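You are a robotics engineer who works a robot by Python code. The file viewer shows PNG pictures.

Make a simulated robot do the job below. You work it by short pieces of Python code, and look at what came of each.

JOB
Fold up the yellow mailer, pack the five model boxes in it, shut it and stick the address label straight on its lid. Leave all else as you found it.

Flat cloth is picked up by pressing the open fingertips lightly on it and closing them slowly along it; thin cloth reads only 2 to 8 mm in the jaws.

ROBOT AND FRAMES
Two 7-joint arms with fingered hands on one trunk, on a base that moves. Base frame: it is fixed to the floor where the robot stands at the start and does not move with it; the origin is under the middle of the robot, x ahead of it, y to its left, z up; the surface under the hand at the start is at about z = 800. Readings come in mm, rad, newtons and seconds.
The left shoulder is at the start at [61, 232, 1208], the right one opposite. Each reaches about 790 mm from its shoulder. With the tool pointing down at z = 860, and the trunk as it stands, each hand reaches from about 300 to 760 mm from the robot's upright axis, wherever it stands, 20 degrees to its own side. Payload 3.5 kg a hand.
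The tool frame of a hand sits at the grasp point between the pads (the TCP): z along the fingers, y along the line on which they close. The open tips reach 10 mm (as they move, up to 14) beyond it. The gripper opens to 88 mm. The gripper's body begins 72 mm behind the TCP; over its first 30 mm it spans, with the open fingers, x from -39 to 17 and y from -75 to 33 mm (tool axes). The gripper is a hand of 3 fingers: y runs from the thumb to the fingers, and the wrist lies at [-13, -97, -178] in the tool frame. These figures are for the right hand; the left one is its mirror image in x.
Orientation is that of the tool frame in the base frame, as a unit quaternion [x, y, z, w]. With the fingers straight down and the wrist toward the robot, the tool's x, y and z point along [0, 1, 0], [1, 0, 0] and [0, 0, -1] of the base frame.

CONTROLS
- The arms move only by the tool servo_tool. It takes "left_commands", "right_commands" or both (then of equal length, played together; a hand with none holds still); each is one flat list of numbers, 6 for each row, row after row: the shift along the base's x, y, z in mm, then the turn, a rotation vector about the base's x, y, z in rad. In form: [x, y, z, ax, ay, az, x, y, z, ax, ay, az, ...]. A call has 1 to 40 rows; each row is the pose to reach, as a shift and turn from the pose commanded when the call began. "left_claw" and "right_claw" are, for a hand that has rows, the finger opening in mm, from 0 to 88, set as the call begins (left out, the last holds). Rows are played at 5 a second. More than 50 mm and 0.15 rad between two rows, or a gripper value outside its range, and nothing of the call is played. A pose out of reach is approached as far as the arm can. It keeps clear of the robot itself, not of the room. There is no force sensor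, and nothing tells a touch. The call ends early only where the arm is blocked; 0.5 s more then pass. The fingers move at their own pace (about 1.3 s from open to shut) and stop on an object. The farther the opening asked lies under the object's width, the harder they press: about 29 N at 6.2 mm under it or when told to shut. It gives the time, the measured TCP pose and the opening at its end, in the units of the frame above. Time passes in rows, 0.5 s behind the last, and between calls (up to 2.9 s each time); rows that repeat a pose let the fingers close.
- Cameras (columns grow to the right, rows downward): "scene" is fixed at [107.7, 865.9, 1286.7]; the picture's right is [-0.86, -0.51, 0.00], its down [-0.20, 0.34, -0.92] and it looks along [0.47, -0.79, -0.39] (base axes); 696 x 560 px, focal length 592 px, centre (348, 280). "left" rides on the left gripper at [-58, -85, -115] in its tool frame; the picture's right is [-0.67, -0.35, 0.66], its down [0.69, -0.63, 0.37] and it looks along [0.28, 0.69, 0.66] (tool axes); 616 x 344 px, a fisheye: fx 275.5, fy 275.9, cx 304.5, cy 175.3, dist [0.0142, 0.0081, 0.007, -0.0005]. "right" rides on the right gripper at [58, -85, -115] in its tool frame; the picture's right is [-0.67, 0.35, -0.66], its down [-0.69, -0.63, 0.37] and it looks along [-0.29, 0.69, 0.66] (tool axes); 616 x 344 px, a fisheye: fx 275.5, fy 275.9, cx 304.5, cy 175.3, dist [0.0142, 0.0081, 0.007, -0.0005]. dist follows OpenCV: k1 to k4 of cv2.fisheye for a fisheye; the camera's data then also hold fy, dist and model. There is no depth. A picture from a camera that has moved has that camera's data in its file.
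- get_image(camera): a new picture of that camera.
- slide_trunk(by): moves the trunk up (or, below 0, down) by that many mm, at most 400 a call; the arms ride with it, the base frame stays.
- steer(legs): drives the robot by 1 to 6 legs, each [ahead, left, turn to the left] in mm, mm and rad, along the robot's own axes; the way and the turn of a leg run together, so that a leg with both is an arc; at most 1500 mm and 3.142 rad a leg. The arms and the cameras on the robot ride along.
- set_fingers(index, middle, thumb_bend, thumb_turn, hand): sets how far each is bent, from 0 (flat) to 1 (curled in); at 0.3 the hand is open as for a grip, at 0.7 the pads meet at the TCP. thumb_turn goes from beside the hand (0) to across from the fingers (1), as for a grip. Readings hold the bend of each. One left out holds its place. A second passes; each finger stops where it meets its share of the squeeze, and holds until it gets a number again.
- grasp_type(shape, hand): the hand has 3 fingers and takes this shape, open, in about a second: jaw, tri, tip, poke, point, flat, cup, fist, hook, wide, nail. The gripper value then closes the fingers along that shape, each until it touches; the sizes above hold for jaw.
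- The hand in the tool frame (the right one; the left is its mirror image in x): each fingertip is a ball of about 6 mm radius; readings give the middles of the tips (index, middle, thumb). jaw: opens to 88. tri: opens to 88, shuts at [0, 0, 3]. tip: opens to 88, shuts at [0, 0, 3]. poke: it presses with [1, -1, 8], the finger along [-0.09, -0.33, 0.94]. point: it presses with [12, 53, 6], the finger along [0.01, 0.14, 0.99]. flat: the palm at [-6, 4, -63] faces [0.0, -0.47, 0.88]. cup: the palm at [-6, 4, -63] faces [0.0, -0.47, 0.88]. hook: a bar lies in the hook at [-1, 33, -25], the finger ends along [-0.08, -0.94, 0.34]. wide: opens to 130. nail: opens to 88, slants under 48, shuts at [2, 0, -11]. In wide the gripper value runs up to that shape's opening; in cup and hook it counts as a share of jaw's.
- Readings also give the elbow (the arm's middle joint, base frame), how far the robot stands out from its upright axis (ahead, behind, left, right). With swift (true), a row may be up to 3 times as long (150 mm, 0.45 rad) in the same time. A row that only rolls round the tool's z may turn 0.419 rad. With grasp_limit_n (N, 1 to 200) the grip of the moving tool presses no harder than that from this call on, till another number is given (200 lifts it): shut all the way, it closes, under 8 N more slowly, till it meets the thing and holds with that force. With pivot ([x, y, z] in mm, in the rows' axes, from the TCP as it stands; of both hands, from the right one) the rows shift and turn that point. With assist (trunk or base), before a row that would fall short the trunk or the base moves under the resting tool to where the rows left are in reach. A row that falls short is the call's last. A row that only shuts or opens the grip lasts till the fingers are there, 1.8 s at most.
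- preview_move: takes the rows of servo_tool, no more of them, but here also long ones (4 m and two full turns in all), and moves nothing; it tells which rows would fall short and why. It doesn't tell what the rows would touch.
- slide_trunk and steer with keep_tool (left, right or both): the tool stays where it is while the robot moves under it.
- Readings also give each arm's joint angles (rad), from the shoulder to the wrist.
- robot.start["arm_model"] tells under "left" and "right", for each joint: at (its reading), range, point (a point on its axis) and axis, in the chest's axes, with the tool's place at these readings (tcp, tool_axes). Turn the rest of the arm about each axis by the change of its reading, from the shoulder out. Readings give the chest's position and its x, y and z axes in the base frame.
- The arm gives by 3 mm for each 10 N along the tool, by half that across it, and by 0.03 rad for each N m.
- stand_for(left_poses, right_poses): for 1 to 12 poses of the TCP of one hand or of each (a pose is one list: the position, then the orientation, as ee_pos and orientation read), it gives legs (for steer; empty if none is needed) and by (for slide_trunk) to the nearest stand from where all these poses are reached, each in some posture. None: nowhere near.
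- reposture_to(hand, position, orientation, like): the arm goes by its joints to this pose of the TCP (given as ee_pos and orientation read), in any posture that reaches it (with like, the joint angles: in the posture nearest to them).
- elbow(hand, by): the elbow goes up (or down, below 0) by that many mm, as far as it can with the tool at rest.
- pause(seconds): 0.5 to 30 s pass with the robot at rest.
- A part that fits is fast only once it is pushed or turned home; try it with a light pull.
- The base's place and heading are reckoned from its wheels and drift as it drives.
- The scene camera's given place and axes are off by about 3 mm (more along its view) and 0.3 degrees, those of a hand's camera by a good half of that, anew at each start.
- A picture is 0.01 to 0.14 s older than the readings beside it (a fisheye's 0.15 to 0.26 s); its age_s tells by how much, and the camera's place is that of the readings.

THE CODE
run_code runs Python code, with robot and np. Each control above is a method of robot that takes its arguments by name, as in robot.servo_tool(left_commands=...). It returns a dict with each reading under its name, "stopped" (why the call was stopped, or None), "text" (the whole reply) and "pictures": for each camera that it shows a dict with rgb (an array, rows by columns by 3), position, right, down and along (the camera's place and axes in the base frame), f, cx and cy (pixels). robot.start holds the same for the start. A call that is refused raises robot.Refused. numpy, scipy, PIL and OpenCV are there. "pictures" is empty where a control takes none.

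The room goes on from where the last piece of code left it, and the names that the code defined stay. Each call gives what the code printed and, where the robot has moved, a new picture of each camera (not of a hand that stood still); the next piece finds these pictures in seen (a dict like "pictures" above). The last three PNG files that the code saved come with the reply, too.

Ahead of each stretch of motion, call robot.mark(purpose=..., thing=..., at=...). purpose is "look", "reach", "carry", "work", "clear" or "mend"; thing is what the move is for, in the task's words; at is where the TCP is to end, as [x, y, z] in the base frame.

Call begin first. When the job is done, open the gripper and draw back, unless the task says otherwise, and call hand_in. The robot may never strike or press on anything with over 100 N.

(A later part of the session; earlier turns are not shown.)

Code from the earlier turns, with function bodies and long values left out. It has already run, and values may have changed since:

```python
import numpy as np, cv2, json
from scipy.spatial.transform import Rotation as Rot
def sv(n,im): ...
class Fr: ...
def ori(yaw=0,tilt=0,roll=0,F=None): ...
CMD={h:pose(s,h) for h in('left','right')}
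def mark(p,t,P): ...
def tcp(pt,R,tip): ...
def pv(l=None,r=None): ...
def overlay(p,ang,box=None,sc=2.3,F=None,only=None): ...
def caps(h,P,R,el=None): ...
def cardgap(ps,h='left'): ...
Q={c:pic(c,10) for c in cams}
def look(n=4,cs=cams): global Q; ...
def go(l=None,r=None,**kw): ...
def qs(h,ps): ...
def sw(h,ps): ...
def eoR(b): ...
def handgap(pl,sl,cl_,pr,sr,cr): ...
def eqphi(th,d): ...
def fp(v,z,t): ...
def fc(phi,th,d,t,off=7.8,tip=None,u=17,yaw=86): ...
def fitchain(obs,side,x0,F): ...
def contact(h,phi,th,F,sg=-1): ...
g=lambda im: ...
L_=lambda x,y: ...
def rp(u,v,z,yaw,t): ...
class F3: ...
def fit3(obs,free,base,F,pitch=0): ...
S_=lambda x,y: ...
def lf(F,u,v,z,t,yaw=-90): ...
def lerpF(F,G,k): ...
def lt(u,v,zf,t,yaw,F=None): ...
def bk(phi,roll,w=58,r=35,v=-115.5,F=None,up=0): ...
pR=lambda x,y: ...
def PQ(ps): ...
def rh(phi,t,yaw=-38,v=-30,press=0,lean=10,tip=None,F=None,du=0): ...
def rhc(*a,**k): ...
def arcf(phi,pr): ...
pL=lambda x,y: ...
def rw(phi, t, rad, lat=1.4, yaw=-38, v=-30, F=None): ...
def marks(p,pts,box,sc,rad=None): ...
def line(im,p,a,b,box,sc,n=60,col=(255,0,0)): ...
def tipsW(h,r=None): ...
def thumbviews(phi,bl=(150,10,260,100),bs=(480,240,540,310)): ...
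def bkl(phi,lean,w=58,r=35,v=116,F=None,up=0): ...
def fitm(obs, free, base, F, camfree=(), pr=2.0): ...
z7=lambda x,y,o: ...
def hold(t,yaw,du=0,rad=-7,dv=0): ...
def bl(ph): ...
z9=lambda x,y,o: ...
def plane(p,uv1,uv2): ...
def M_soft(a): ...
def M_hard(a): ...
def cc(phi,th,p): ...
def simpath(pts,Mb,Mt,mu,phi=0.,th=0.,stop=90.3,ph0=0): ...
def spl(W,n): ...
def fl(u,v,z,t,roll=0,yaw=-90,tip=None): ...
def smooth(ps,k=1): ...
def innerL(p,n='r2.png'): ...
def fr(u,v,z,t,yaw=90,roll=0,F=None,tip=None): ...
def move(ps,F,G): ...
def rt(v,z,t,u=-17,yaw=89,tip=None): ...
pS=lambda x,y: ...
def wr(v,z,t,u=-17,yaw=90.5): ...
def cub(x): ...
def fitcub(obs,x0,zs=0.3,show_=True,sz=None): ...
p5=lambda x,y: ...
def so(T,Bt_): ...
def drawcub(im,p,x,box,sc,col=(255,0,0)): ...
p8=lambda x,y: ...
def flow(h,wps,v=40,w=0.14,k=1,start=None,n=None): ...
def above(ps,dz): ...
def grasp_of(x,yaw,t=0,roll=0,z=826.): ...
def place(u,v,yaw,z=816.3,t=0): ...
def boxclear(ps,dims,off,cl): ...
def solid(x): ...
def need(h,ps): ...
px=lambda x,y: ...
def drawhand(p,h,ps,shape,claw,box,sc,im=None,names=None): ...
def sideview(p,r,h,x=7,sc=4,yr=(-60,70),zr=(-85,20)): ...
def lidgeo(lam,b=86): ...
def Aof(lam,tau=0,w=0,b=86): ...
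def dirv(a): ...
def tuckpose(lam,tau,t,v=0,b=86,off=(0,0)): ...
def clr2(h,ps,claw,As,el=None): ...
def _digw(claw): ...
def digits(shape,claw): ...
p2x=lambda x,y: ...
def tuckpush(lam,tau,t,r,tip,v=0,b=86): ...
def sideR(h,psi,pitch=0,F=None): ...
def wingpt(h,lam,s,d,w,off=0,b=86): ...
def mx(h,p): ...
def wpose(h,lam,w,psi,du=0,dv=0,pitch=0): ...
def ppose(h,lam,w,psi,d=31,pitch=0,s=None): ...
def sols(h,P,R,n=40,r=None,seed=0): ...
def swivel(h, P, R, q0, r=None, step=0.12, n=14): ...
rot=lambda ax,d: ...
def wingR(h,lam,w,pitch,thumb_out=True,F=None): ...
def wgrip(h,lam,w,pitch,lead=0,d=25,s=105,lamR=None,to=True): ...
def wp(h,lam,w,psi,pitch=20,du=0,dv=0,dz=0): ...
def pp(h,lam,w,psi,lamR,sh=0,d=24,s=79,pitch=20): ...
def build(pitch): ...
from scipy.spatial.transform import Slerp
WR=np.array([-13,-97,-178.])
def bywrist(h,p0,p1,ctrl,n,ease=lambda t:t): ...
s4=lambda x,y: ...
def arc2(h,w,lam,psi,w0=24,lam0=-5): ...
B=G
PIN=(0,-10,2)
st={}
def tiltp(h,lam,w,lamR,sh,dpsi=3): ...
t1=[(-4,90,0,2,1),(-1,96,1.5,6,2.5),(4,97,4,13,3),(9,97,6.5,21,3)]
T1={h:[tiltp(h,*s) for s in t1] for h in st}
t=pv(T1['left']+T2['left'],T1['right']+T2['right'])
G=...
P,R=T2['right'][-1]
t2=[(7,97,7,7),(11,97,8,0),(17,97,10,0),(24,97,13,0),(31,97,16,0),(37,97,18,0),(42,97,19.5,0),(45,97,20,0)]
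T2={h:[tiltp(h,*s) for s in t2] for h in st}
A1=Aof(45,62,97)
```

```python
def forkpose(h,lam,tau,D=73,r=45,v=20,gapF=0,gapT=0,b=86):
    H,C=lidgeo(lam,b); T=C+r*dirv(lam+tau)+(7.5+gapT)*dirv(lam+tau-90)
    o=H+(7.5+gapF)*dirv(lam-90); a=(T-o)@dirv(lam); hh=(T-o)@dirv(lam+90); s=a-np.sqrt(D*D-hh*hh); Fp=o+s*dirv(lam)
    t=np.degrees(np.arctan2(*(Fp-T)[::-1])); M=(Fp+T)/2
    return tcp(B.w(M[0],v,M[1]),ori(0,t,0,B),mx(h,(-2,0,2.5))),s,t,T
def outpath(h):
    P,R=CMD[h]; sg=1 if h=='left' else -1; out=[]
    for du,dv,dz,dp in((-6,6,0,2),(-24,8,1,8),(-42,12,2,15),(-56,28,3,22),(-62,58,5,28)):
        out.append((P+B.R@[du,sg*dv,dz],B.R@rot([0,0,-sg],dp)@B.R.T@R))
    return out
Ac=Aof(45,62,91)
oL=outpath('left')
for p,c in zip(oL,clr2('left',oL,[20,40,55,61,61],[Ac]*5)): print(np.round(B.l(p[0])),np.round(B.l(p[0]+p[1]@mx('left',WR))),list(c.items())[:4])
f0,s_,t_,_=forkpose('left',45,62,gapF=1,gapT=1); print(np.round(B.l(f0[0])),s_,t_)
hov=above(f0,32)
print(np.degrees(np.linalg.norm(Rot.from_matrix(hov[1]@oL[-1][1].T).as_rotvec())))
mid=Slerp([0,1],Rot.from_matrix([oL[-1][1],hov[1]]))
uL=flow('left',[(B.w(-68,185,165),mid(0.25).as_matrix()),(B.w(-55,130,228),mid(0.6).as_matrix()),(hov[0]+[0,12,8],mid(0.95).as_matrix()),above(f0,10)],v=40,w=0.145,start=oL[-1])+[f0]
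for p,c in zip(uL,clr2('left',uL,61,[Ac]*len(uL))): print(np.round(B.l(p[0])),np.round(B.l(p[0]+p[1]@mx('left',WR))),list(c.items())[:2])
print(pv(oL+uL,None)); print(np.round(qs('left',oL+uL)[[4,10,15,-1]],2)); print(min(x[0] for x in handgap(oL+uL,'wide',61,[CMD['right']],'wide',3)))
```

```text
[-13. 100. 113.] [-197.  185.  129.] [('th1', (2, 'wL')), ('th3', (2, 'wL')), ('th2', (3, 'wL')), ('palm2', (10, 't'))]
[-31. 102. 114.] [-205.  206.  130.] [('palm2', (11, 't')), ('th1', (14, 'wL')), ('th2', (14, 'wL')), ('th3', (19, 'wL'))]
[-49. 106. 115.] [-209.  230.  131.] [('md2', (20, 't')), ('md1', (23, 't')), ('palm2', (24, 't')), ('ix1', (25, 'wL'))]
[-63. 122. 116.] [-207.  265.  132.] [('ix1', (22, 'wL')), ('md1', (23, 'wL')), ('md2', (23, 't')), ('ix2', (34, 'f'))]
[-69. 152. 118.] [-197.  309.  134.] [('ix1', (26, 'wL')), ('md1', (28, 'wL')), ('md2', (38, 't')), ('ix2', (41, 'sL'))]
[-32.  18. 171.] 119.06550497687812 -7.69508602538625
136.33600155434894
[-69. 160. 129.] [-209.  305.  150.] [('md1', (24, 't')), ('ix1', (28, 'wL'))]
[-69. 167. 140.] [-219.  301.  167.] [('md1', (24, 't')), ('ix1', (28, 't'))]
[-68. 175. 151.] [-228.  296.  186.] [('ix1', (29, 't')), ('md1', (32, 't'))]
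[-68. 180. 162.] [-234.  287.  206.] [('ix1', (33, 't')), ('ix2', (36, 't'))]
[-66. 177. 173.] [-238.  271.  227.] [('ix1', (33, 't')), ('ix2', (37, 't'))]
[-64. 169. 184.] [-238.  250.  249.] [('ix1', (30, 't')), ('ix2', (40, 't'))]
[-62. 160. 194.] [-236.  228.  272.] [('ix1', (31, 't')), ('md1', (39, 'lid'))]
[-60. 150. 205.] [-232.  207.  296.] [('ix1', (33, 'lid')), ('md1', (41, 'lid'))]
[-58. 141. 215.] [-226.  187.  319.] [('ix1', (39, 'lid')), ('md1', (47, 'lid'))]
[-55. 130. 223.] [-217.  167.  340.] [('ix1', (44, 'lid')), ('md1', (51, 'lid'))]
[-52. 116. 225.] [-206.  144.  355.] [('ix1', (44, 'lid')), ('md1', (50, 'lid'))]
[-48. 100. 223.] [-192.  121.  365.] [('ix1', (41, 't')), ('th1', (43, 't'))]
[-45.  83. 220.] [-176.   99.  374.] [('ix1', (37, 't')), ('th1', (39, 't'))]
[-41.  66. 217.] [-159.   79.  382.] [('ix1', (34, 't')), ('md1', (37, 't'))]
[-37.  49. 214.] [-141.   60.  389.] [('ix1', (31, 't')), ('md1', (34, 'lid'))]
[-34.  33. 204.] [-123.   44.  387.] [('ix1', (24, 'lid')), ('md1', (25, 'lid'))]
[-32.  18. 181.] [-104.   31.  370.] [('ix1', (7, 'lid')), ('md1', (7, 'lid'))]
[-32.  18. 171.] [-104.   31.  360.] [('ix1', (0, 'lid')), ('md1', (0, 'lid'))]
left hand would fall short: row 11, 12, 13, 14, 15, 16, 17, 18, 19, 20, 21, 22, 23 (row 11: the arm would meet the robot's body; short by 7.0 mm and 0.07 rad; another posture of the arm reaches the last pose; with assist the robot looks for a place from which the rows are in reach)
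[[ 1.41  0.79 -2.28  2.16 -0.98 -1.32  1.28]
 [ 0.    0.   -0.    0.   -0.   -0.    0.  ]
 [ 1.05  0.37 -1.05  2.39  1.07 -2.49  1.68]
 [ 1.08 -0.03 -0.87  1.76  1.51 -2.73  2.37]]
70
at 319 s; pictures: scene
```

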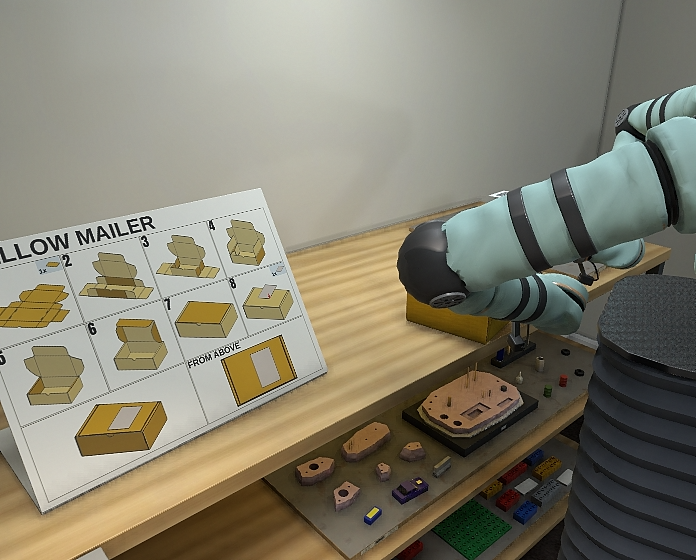

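```python
def forkpose(h,lam,tau,D=73,r=45,v=20,gapF=0,gapT=0,b=86,roll=0,yaw=0):
    H,C=lidgeo(lam,b); T=C+r*dirv(lam+tau)+(7.5+gapT)*dirv(lam+tau-90); D=D*np.cos(np.radians(yaw))
    o=H+(7.5+gapF)*dirv(lam-90); a=(T-o)@dirv(lam); hh=(T-o)@dirv(lam+90); s=a-np.sqrt(D*D-hh*hh); Fp=o+s*dirv(lam)
    t=np.degrees(np.arctan2(*(Fp-T)[::-1])); M=(Fp+T)/2
    R=B.R@rot([0,-1,0],t)@B.R.T@ori(yaw,0,roll,B)
    return tcp(B.w(M[0],v,M[1]),R,mx(h,(-2,0,2.5))),s,t,T
for h,opts in(('left',[(0,0),(0,-20),(20,0),(-20,0),(-20,-15),(20,-15)]),('right',[(0,0),(20,0),(-20,0),(0,20)])):
  for roll,yaw in opts:
    print(h,'roll',roll,'yaw',yaw)
    for lam,tau in((45,62),(50,112),(70,112)):
        p=forkpose(h,lam,tau,roll=roll,yaw=yaw)[0]
        S=sols(h,*p,n=20); a=[s for s in S if s[1][5]<0 and s[1][1]<1.9]; b=[s for s in S if s[1][5]>=0 and s[1][1]<1.9]
        print('    ',*[(round(x[0][0],2),np.round(x[0][1],1).tolist()) if x else None for x in(a,b)],np.round(B.l(p[0]+p[1]@mx(h,WR))),sw(h,[p]))
```

```text
left roll 0 yaw 0
     (0.64, [1.6, 0.3, -1.3, 1.8, 1.6, -2.0, 2.4]) (0.07, [2.9, -0.3, -2.5, 1.7, -0.0, 0.2, -2.3]) [-102.   31.  360.] [420.]
     (0.56, [1.3, 0.2, -1.3, 1.8, 1.2, -2.2, 2.4]) (0.0, [0.5, -0.4, -0.7, 1.8, 1.9, 2.1, 3.0]) [-130.   31.  302.] [410.]
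     (0.41, [0.7, 0.0, -1.2, 1.8, 0.2, -2.1, 1.9]) (0.18, [0.3, -0.2, -1.0, 1.8, 1.8, 1.6, -2.8]) [-196.   31.  216.] [401.]
left roll 0 yaw -20
     (0.64, [1.4, 0.3, -1.2, 1.9, 1.4, -1.9, 1.9]) (0.04, [0.7, -0.4, -0.6, 1.8, 2.0, 2.5, 2.5]) [-104.   64.  357.] [397.]
     (0.6, [1.1, 0.2, -1.1, 1.9, 0.9, -2.0, 1.8]) (0.13, [0.5, -0.2, -0.7, 1.9, 2.2, 2.0, 2.9]) [-134.   64.  298.] [385.]
     (0.52, [1.5, 0.2, -1.8, 1.9, 0.8, -2.0, 2.5]) (0.07, [0.4, -0.0, -1.1, 1.9, 2.1, 1.6, -2.9]) [-198.   64.  210.] [379.]
left roll 20 yaw 0
     (0.04, [1.4, -0.0, -1.1, 1.5, 1.9, -2.8, 2.6]) (0.14, [1.8, 0.1, -1.5, 1.5, -2.7, 2.1, -2.3]) [-103.  -31.  353.] [466.]
     (0.19, [2.5, -0.2, -2.1, 1.5, 1.9, -1.2, 2.3]) (0.05, [0.8, -0.4, -0.9, 1.5, 1.6, 2.5, 2.8]) [-129.  -31.  295.] [459.]
     (0.24, [0.8, -0.2, -1.3, 1.6, 0.5, -2.5, 2.1]) (0.0, [2.0, -0.2, -2.0, 1.6, -2.9, 2.1, -1.6]) [-193.  -31.  209.] [454.]
left roll -20 yaw 0
     (0.56, [1.3, 0.4, -1.2, 2.0, 1.3, -1.8, 2.3]) (0.2, [2.6, 0.1, -2.4, 1.9, -2.7, 0.3, 0.1]) [-104.   92.  345.] [379.]
     (0.54, [1.0, 0.3, -1.1, 2.0, 0.8, -1.9, 2.1]) (0.11, [0.5, -0.2, -0.7, 1.9, 2.4, 1.9, -2.9]) [-129.   92.  288.] [373.]
     (0.51, [0.5, 0.1, -1.1, 2.0, -0.0, -1.5, 1.6]) (0.49, [0.4, 0.1, -1.0, 2.0, 2.2, 1.5, -2.4]) [-189.   92.  203.] [369.]
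left roll -20 yaw -15
     (0.57, [0.9, 0.2, -0.8, 1.9, 1.2, -2.0, 1.8]) (0.04, [1.2, 0.4, -1.1, 2.0, -2.8, 1.6, -2.2]) [-88. 115. 342.] [379.]
     (0.54, [0.7, 0.2, -0.9, 2.0, 0.8, -1.7, 1.5]) (0.09, [0.7, 0.1, -0.8, 2.0, 2.8, 1.8, -2.8]) [-114.  115.  287.] [371.]
     (0.5, [0.4, 0.1, -0.9, 2.0, 0.1, -1.3, 1.1]) (0.38, [0.6, 0.2, -1.1, 2.0, 2.5, 1.4, -2.4]) [-175.  115.  208.] [361.]
left roll 20 yaw -15
     (0.27, [1.3, 0.0, -1.1, 1.7, 1.6, -2.6, 2.1]) (0.07, [1.7, 0.2, -1.4, 1.7, -2.8, 2.0, -2.4]) [-119.   -5.  353.] [436.]
     (0.36, [1.1, -0.0, -1.2, 1.7, 1.0, -2.5, 1.9]) (0.13, [0.7, -0.3, -0.9, 1.7, 1.8, 2.3, 2.8]) [-147.   -5.  291.] [429.]
     (0.33, [0.8, -0.1, -1.3, 1.7, 0.2, -2.3, 1.7]) (0.0, [2.1, -0.3, -2.1, 1.7, -2.9, 1.9, -1.5]) [-207.   -5.  199.] [430.]
right roll 0 yaw 0
     (0.19, [0.9, 0.7, -0.8, 2.3, 1.8, -2.6, 2.5]) (0.0, [1.3, 0.9, -1.2, 2.3, -2.9, 2.0, -2.1]) [-102.    9.  360.] [289.]
     (0.19, [0.2, -0.2, -0.4, 2.3, 0.3, -2.2, 1.0]) (0.19, [0.2, -0.2, -0.4, 2.3, 1.9, 2.2, 2.6]) [-130.    9.  302.] [280.]
     (0.18, [-0.2, -0.1, -0.5, 2.3, -0.3, -1.3, 0.7]) (0.11, [0.0, 0.2, -0.7, 2.3, 2.0, 1.6, -2.9]) [-196.    9.  216.] [278.]
right roll 20 yaw 0
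     (0.11, [0.6, 0.6, -0.4, 2.4, 1.5, -2.3, 2.1]) (0.03, [0.4, 0.1, -0.2, 2.4, 2.1, 2.8, 2.6]) [-104.  -52.  345.] [264.]
     (0.11, [0.1, -0.1, -0.2, 2.4, 0.6, -2.0, 1.0]) (0.07, [0.4, 0.6, -0.5, 2.4, 2.8, 1.9, -2.6]) [-129.  -52.  288.] [260.]
     (0.13, [-0.3, -0.1, -0.4, 2.4, 0.2, -1.1, 0.6]) (0.11, [0.1, 0.6, -0.7, 2.4, 2.4, 1.3, -2.3]) [-189.  -52.  203.] [265.]
right roll -20 yaw 0
     (0.23, [1.4, 0.7, -1.3, 2.2, 2.1, -2.6, 2.7]) (0.0, [1.6, 0.8, -1.5, 2.2, -2.9, 2.3, -2.2]) [-103.   71.  353.] [326.]
     (0.2, [0.3, -0.2, -0.5, 2.2, 0.0, -2.3, 1.0]) (0.07, [0.2, -0.3, -0.5, 2.2, 1.5, 2.1, 2.4]) [-129.   71.  295.] [320.]
     (0.33, [0.2, 0.1, -0.8, 2.2, -0.3, -2.0, 1.3]) (0.0, [2.0, 0.1, -2.3, 2.2, -2.9, 2.0, -1.0]) [-193.   71.  209.] [321.]
right roll 0 yaw 20
     (0.14, [0.6, 0.5, -0.5, 2.4, 1.6, -2.7, 1.9]) (0.01, [1.1, 1.0, -1.0, 2.4, -2.8, 1.8, -2.4]) [-104.  -24.  357.] [273.]
     (0.11, [0.3, 0.2, -0.4, 2.4, 0.7, -2.1, 1.0]) (0.11, [0.3, 0.1, -0.4, 2.4, 2.3, 2.1, 2.6]) [-134.  -24.  298.] [262.]
     (0.13, [-0.2, -0.0, -0.5, 2.4, -0.1, -1.2, 0.3]) (0.13, [-0.3, -0.2, -0.4, 2.4, 2.5, 1.1, 2.6]) [-198.  -24.  210.] [265.]
at 319 s; pictures: none, as the robot has not moved
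```

```python
FK=dict(roll=-12,yaw=-15,v=12)
f0,s_,t_,_=forkpose('left',45,62,gapF=2,gapT=1,**FK)
print([np.round(B.l(f0[0]+f0[1]@mx('left',t)),1) for t in([5,36.5,3],[-9,36.5,3],[0,-36.5,2])],clr2('left',[f0],61,[Ac]))
oL=outpath('left')[:4]
uL=flow('left',[(B.w(-48,175,135),wingR('left',0,62,28)),(B.w(-30,165,200),wingR('left',0,85,68)),(B.w(-32,85,218),ori(-42,-4,-14,B)),above(f0,30),above(f0,10)],v=40,w=0.145,start=oL[-1])+[f0]
for p,c,d in zip(uL,clr2('left',uL,61,[Ac]*len(uL)),sw('left',uL)): print(np.round(B.l(p[0])),np.round(B.l(p[0]+p[1]@mx('left',WR))),d,list(c.items())[:2])
fs=[(45.5,70),(46,80),(47,90),(48,100),(49,108),(50,112),(56,112),(62,112),(68,112)]
FP=[forkpose('left',*s,gapF=1,**FK)[0] for s in fs]
print(pv(oL+uL+FP,None)); print(np.round(qs('left',oL+uL+FP)[[4,10,15,20,-1]],2)); print(min(x[0] for x in handgap(oL+uL,'wide',61,[CMD['right']],'wide',3)),cardgap(oL+uL))
```

```text
[array([  0.1,  -4.2, 168.2]), array([  3.3,   9.1, 165. ]), array([-68.9,  19.7, 174.2])] [{'ix1': (1, 'lid'), 'th1': (1, 't'), 'md1': (1, 'lid'), 'th2': (14, 't'), 'ix2': (26, 'lid'), 'md2': (26, 'lid')}]
[-59. 137. 121.] [-190.  286.  162.] 315.0 [('ix1', (13, 'wL')), ('md1', (16, 'wL'))]
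[-55. 152. 127.] [-171.  306.  190.] 306.0 [('ix1', (16, 'wL')), ('md1', (17, 'wL'))]
[-50. 165. 133.] [-151.  320.  217.] 304.0 [('md1', (24, 'wL')), ('ix1', (25, 'wL'))]
[-47. 172. 141.] [-137.  323.  243.] 302.0 [('md1', (29, 'wL')), ('ix1', (32, 'wL'))]
[-43. 172. 152.] [-128.  315.  269.] 298.0 [('md1', (28, 't')), ('md2', (31, 't'))]
[-40. 171. 163.] [-119.  303.  295.] 297.0 [('md1', (24, 't')), ('ix1', (27, 't'))]
[-37. 169. 175.] [-108.  291.  320.] 301.0 [('md1', (20, 'lid')), ('ix1', (24, 't'))]
[-34. 167. 186.] [-95. 280. 344.] 311.0 [('md1', (18, 'lid')), ('ix1', (23, 't'))]
[-31. 164. 196.] [-82. 268. 362.] 322.0 [('md1', (19, 'lid')), ('ix1', (21, 'lid'))]
[-30. 157. 201.] [-75. 257. 372.] 330.0 [('ix1', (18, 'lid')), ('md1', (19, 'lid'))]
[-30. 147. 204.] [-73. 246. 376.] 335.0 [('ix1', (16, 'lid')), ('md1', (19, 'lid'))]
[-31. 137. 206.] [-71. 235. 380.] 340.0 [('ix1', (18, 'lid')), ('md1', (21, 'lid'))]
[-31. 127. 209.] [-68. 224. 383.] 345.0 [('ix1', (20, 'lid')), ('md1', (24, 'lid'))]
[-31. 117. 211.] [-66. 214. 386.] 351.0 [('ix1', (22, 'lid')), ('md1', (26, 'lid'))]
[-31. 107. 213.] [-63. 204. 389.] 356.0 [('ix1', (25, 't')), ('md1', (28, 't'))]
[-32.  97. 215.] [-61. 194. 391.] 362.0 [('ix1', (27, 't')), ('md1', (30, 'lid'))]
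[-32.  84. 216.] [-62. 181. 392.] 366.0 [('ix1', (28, 't')), ('md1', (30, 'lid'))]
[-32.  66. 214.] [-70. 159. 390.] 368.0 [('ix1', (27, 'lid')), ('md1', (29, 'lid'))]
[-33.  44. 210.] [-82. 131. 387.] 372.0 [('ix1', (25, 'lid')), ('md1', (26, 'lid'))]
[-33.  24. 201.] [-92. 104. 378.] 379.0 [('ix1', (20, 'lid')), ('md1', (20, 'lid'))]
[-33.  11. 183.] [-99.  84. 361.] 387.0 [('ix1', (8, 'lid')), ('md1', (8, 'lid'))]
[-33.  11. 173.] [-99.  84. 351.] 388.0 [('ix1', (1, 'lid')), ('th1', (1, 't'))]
every row is in reach
[[ 1.48  0.77 -2.23  2.22 -0.77 -1.23  1.21]
 [ 2.11  0.91 -2.32  2.28 -0.63 -0.37  1.71]
 [ 2.33  0.74 -2.3   2.12 -0.21 -0.06  2.09]
 [ 2.45  0.53 -2.32  2.01  0.24 -0.02  2.52]
 [ 1.92  0.1  -2.07  1.98  0.79 -1.65  3.  ]]
62 (np.float64(226.35883310061604), 'thumb', 7)
at 319 s; pictures: scene
```

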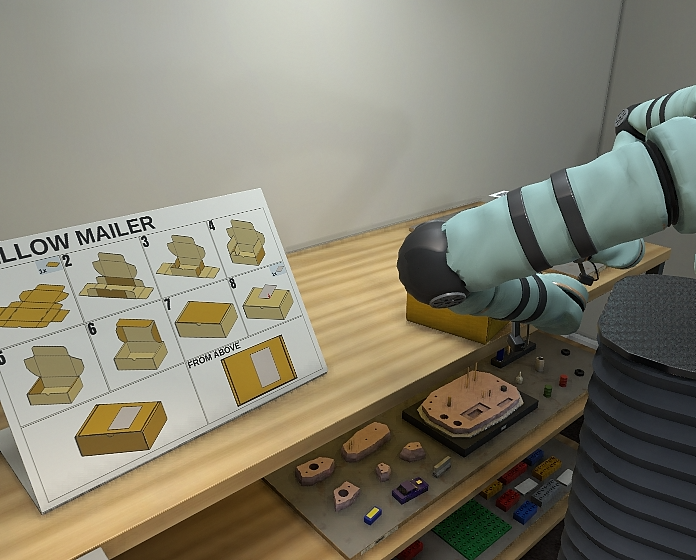

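```python
mark('reach','lid and tuck flap of the mailer',f0[0])
o=go([CMD['left']]+oL+uL[:-1],None,lc=61)
look(3); sv('l.png',overlay(Q['left'],Ac,None,2)); sv('r.png',overlay(Q['right'],Ac,None,2)); sv('s.png',overlay(Q['scene'],Ac,(370,140,590,345),4))
```

```text
t 327.8 stopped None
left tcp(box) [-33.1  10.2 183.7] err [ 0.4 -0.4  0.6] [ 0.1 -0.  -0. ] w 59.8 wide [0.42, 0.43, 0.43, 0.99]
   tips tool [[-4.6, 35.7, 3.3], [9.8, 35.6, 3.4], [0.2, -37.1, 1.8]] box [[-0.3, -4.0, 178.5], [3.0, 9.6, 175.1], [-69.0, 19.7, 185.1]]
   q [1.82, 0.471, -1.566, 1.948, 1.368, -1.244, 2.142] elbow [362.6, 231.3, 1251.0]
right tcp(box) [-10.  -91.9 108.1] err [ 1.2 -0.   0.5] [-0.1 -0.1 -0.1] w 0.3 wide [0.73, 0.73, 0.61, 1.0]
   tips tool [[4.0, -4.7, 0.7], [-8.9, -4.7, 2.3], [1.5, -13.5, 1.6]] box [[-10.2, -96.4, 103.8], [-8.3, -97.5, 116.6], [-10.7, -105.4, 105.8]]
   q [0.977, 1.196, -2.009, 2.279, -0.703, -1.679, 1.215] elbow [219.4, -485.5, 1114.0]
chest [3.0, -1.8, 1183.4] [-1.4, 4.1, 0.002]
at 328 s; pictures: scene, left, l.png, r.png, s.png
```

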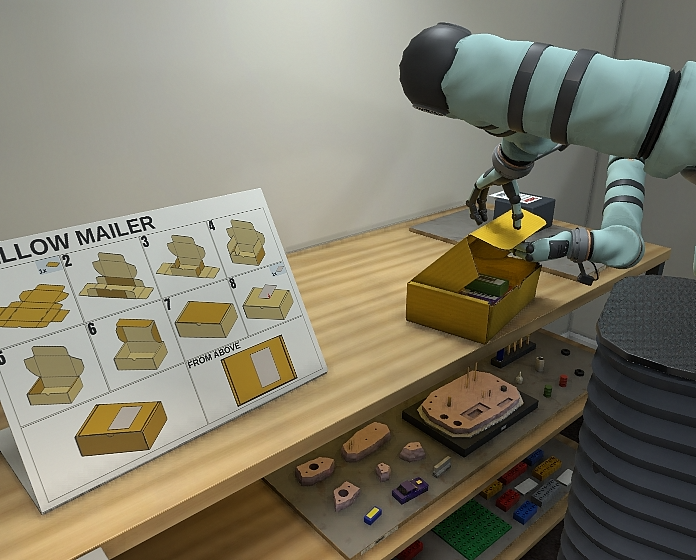

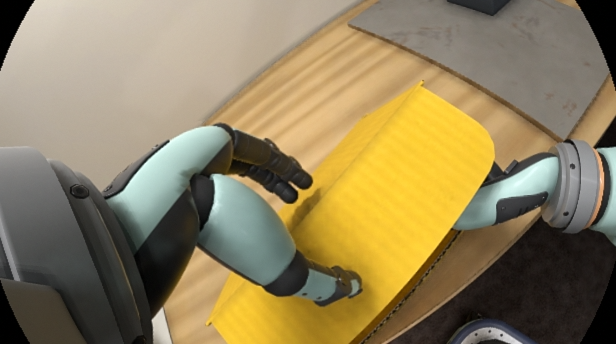

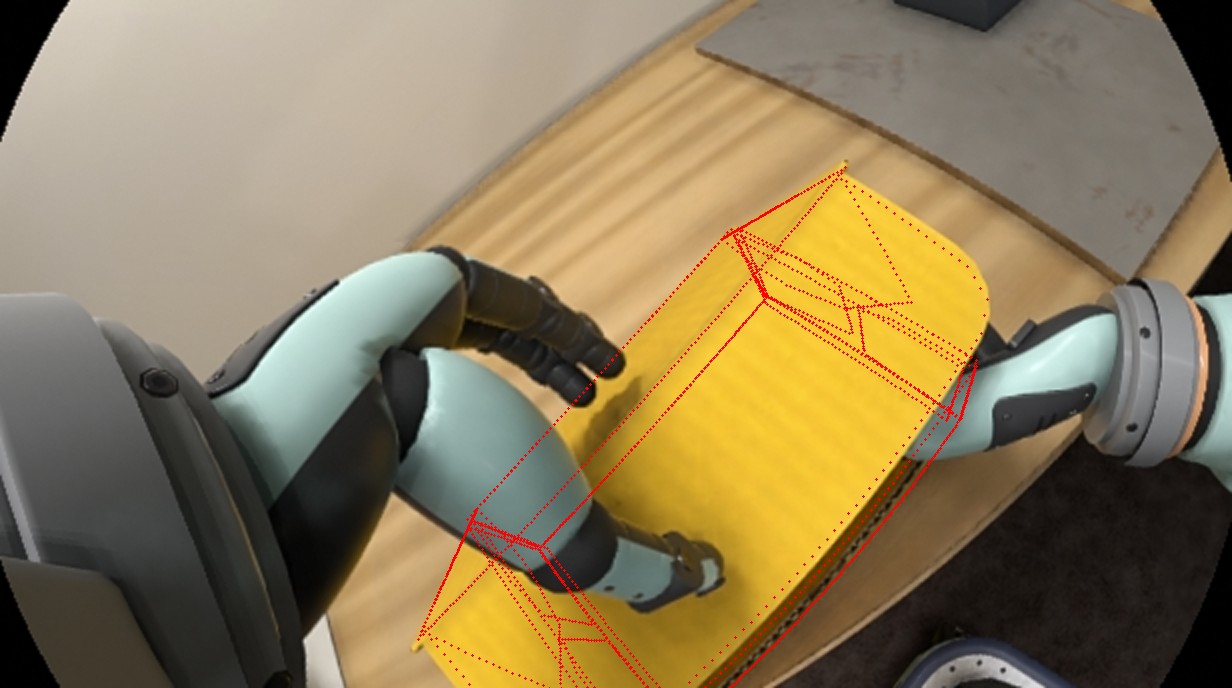

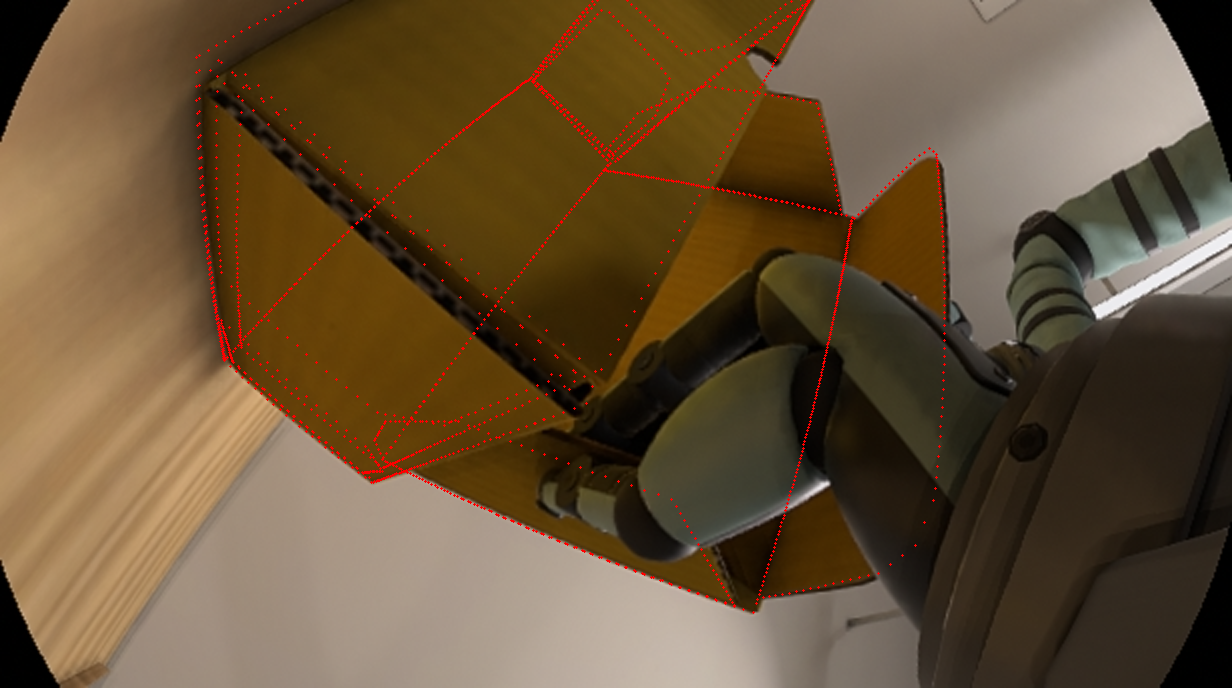

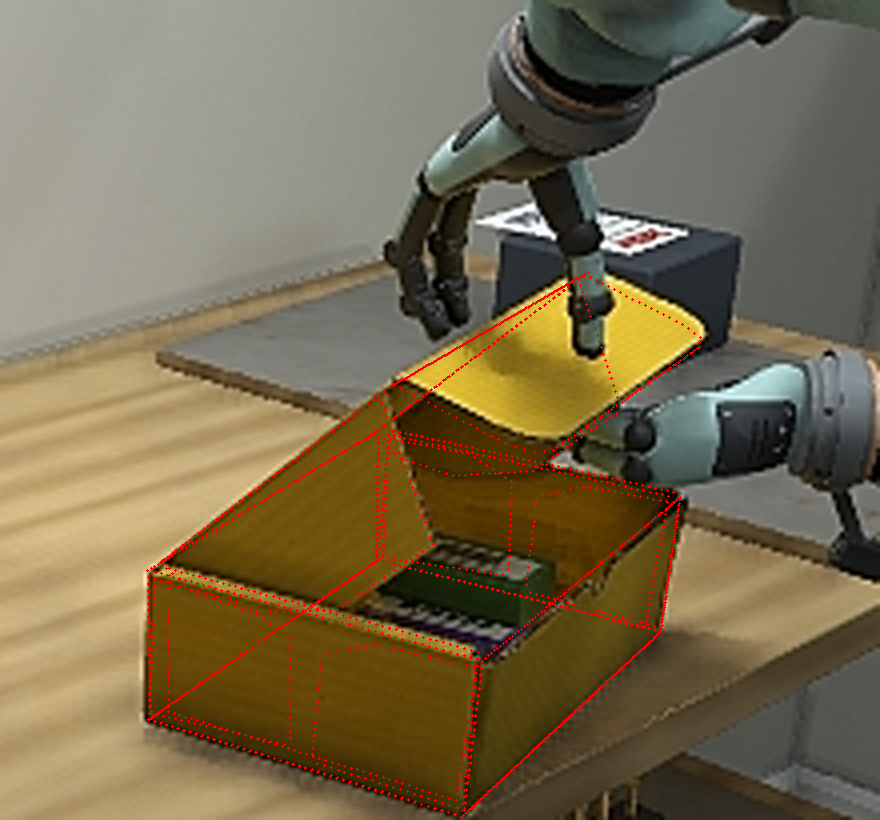

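```python
oR=outpath('right'); oR+=[(oR[-1][0]+B.R@[6,-34,4],B.R@rot([0,0,1],5)@B.R.T@oR[-1][1])]
for p,c in zip(oR,clr2('right',oR,[20,40,45,45,45,45],[Aof(45,63,91)]*6)): print(np.round(B.l(p[0])),np.round(B.l(p[0]+p[1]@WR)),list(c.items())[:4])
f0=forkpose('left',45,62,gapF=1,gapT=1,**FK)[0]
t=pv([f0],[CMD['right']]+oR); print(t)
if 'every row' in t:
    mark('clear','right wing of the mailer lid',oR[-1][0])
    o=go([f0],[CMD['right']]+oR,rc=45)
    look(3); sv('l.png',overlay(Q['left'],Ac,None,2)); sv('r.png',overlay(Q['right'],Ac,None,2)); sv('s.png',overlay(Q['scene'],Ac,(370,140,590,345),4))
```

```text
[-17. -98. 108.] [-206. -173.  122.] [('th1', (0, 'wR')), ('th2', (1, 'wR')), ('th3', (3, 'wR')), ('palm2', (13, 't'))]
[ -35. -100.  109.] [-215. -194.  123.] [('th1', (12, 'wR')), ('th2', (13, 'wR')), ('palm2', (16, 't')), ('ix2', (20, 'f'))]
[ -53. -104.  110.] [-220. -219.  124.] [('th1', (19, 'wR')), ('ix2', (22, 'f')), ('md1', (22, 'wR')), ('ix1', (24, 'wR'))]
[ -67. -120.  111.] [-219. -255.  125.] [('md1', (18, 'wR')), ('ix1', (20, 'wR')), ('md2', (27, 't')), ('ix2', (30, 'f'))]
[ -73. -150.  113.] [-210. -300.  127.] [('ix1', (26, 'sR')), ('md1', (28, 'wR')), ('ix2', (38, 'sR')), ('md2', (40, 't'))]
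[ -67. -184.  117.] [-190. -345.  131.] [('ix1', (46, 'sR')), ('md1', (51, 'wR')), ('ix2', (54, 'sR')), ('md2', (63, 't'))]
every row is in reach
t 329.7 stopped None
left tcp(box) [-32.9   9.9 172.6] err [ 0.5 -0.7  0.2] [ 0.2 -0.2 -0.2] w 61.3 wide [0.44, 0.43, 0.41, 0.99]
   tips tool [[-5.0, 33.6, 3.0], [8.1, 34.5, 2.7], [0.0, -36.1, 2.4]] box [[-2.3, -4.2, 167.4], [1.6, 8.0, 164.6], [-68.0, 18.9, 173.9]]
   q [1.792, 0.459, -1.576, 1.932, 1.354, -1.23, 2.129] elbow [361.6, 229.1, 1242.7]
right tcp(box) [ -67.6 -182.1  117.7] err [-0.3  1.8  1.1] [0.  0.2 0.1] w 45.1 wide [0.5, 0.5, 0.49, 1.0]
   tips tool [[5.3, 27.4, 3.2], [-8.9, 28.5, 2.8], [-0.2, -29.1, 3.4]] box [[-76.1, -155.6, 113.8], [-76.0, -155.3, 128.1], [-52.7, -207.3, 116.1]]
   q [0.998, 1.632, -2.15, 2.032, -1.826, -1.382, 1.955] elbow [130.6, -530.3, 1208.1]
chest [3.3, -1.7, 1185.3] [-1.4, 4.1, 0.002]
at 330 s; pictures: scene, right, left, l.png, r.png, s.png
```

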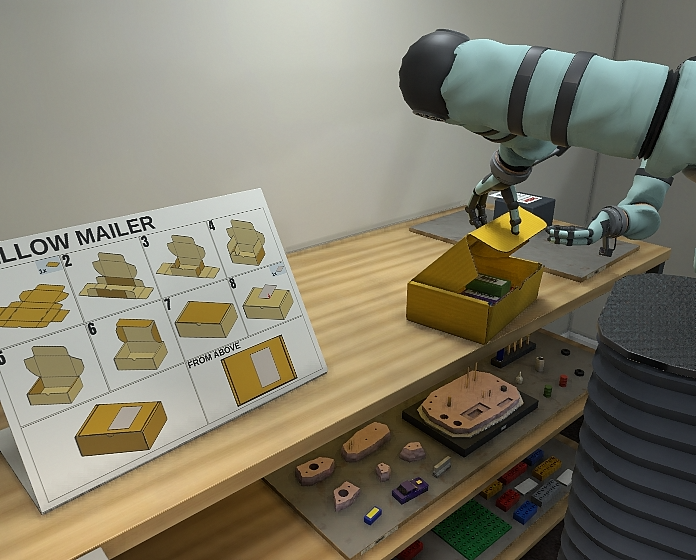

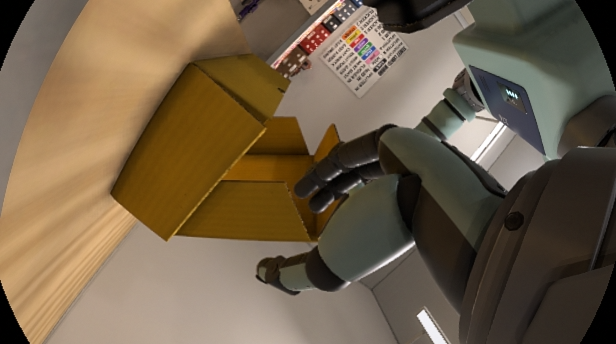

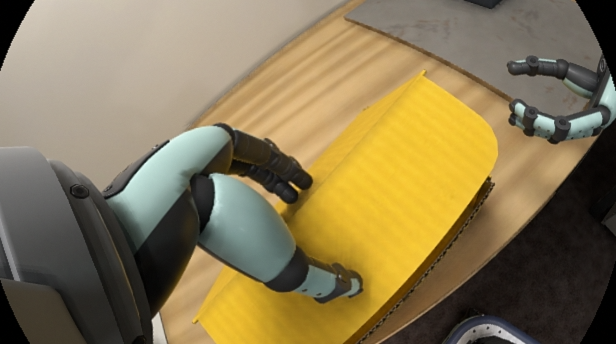

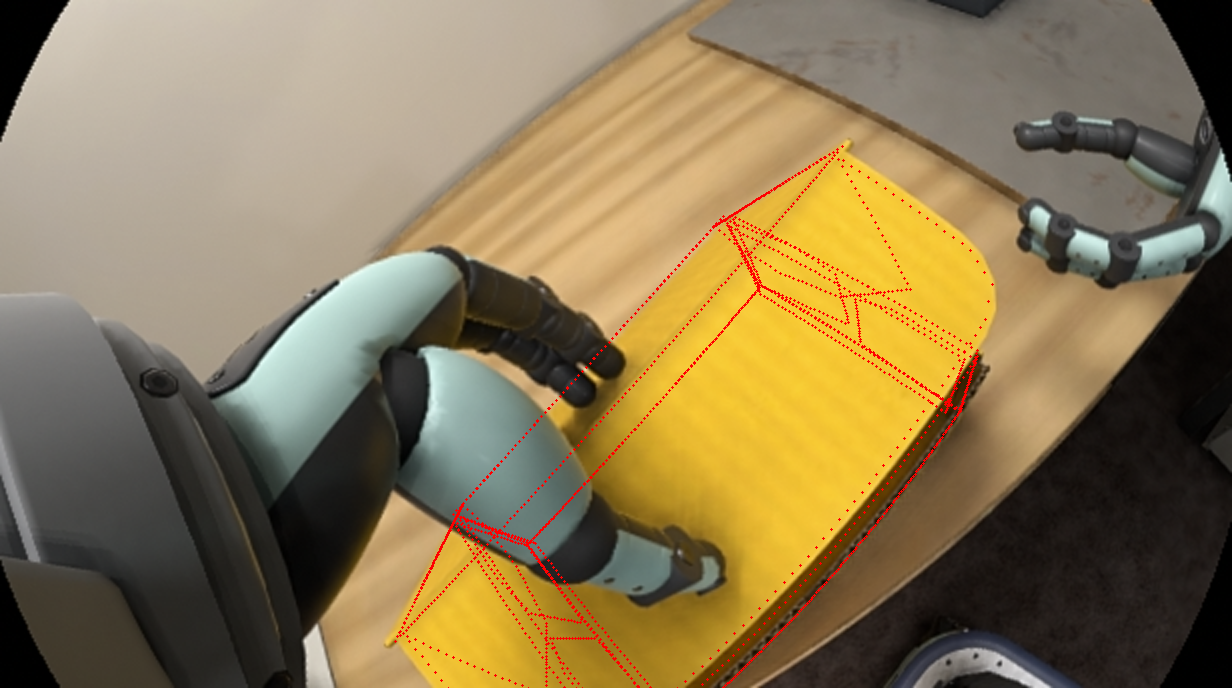

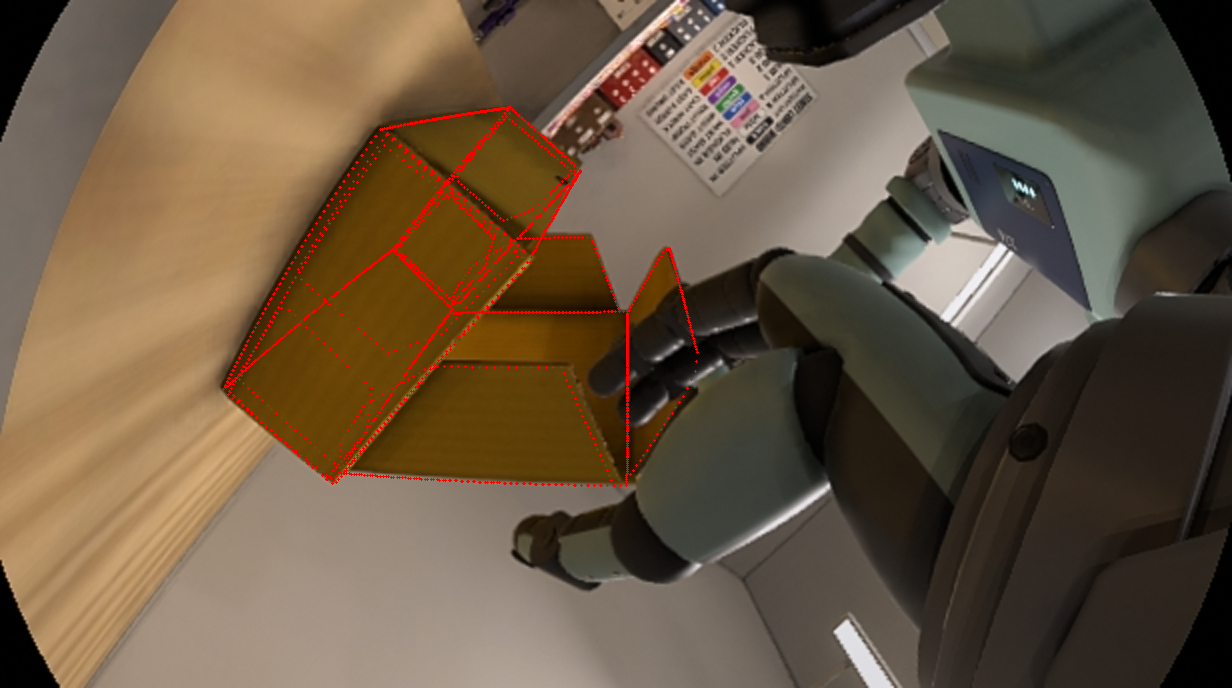

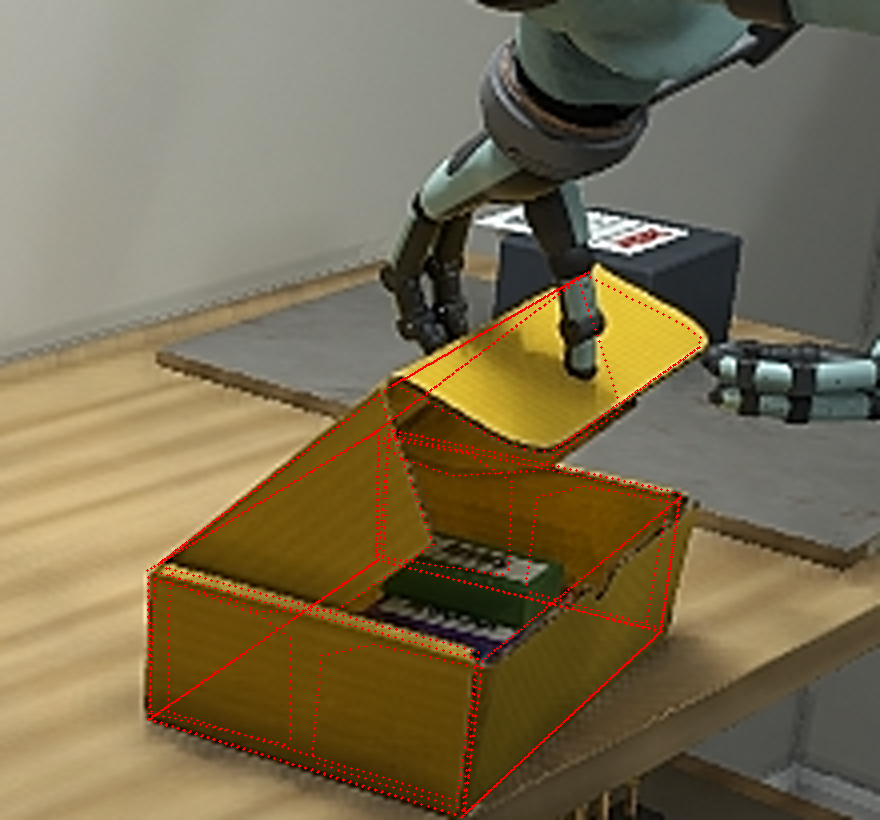

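```python
fs=[(45.5,70),(46,80),(47,90),(48.5,100),(50.5,107),(53,111),(56,112)]
FP=[forkpose('left',*s,gapF=0.5,**FK)[0] for s in fs]
t=pv(FP,None); print(t,[round(forkpose('left',*s,gapF=0.5,**FK)[2]) for s in fs])
if 'every row' in t:
    mark('work','tuck flap of the mailer lid',FP[-1][0])
    o=go(FP,None)
    A1=Aof(56,112,91)
    look(3); sv('l.png',overlay(Q['left'],A1,None,2)); sv('r.png',overlay(Q['right'],A1,(100,30,380,270),4)); sv('s.png',overlay(Q['scene'],A1,(370,140,590,345),4))
```

```text
every row is in reach [-2, 2, 6, 8, 10, 11, 14]
t 331.6 stopped None
left tcp(box) [-26.3   8.7 127.2] err [-1.7 -1.9  2. ] [-0.2  0.3 -0. ] w 61.8 wide [0.42, 0.42, 0.42, 0.99]
   tips tool [[-5.5, 37.2, 3.4], [8.5, 36.8, 3.1], [0.4, -40.0, 2.6]] box [[7.6, -6.8, 133.4], [11.3, 6.6, 131.6], [-63.2, 18.9, 115.3]]
   q [1.693, 0.356, -1.716, 2.012, 0.883, -1.503, 2.482] elbow [362.6, 211.9, 1193.1]
right tcp(box) [ -68.1 -181.9  118.1] err [-0.9  2.   1.5] [0.1 0.  0.1] w 45.1 wide [0.5, 0.5, 0.49, 1.0]
   tips tool [[5.3, 27.4, 3.2], [-8.9, 28.5, 2.8], [-0.2, -29.1, 3.4]] box [[-76.6, -155.4, 114.2], [-76.6, -155.0, 128.5], [-53.2, -207.0, 116.5]]
   q [1.007, 1.648, -2.152, 2.047, -1.829, -1.375, 1.953] elbow [127.7, -533.5, 1202.7]
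chest [3.1, -1.5, 1181.5] [-1.4, 4.1, 0.002]
at 332 s; pictures: scene, left, l.png, r.png, s.png
```

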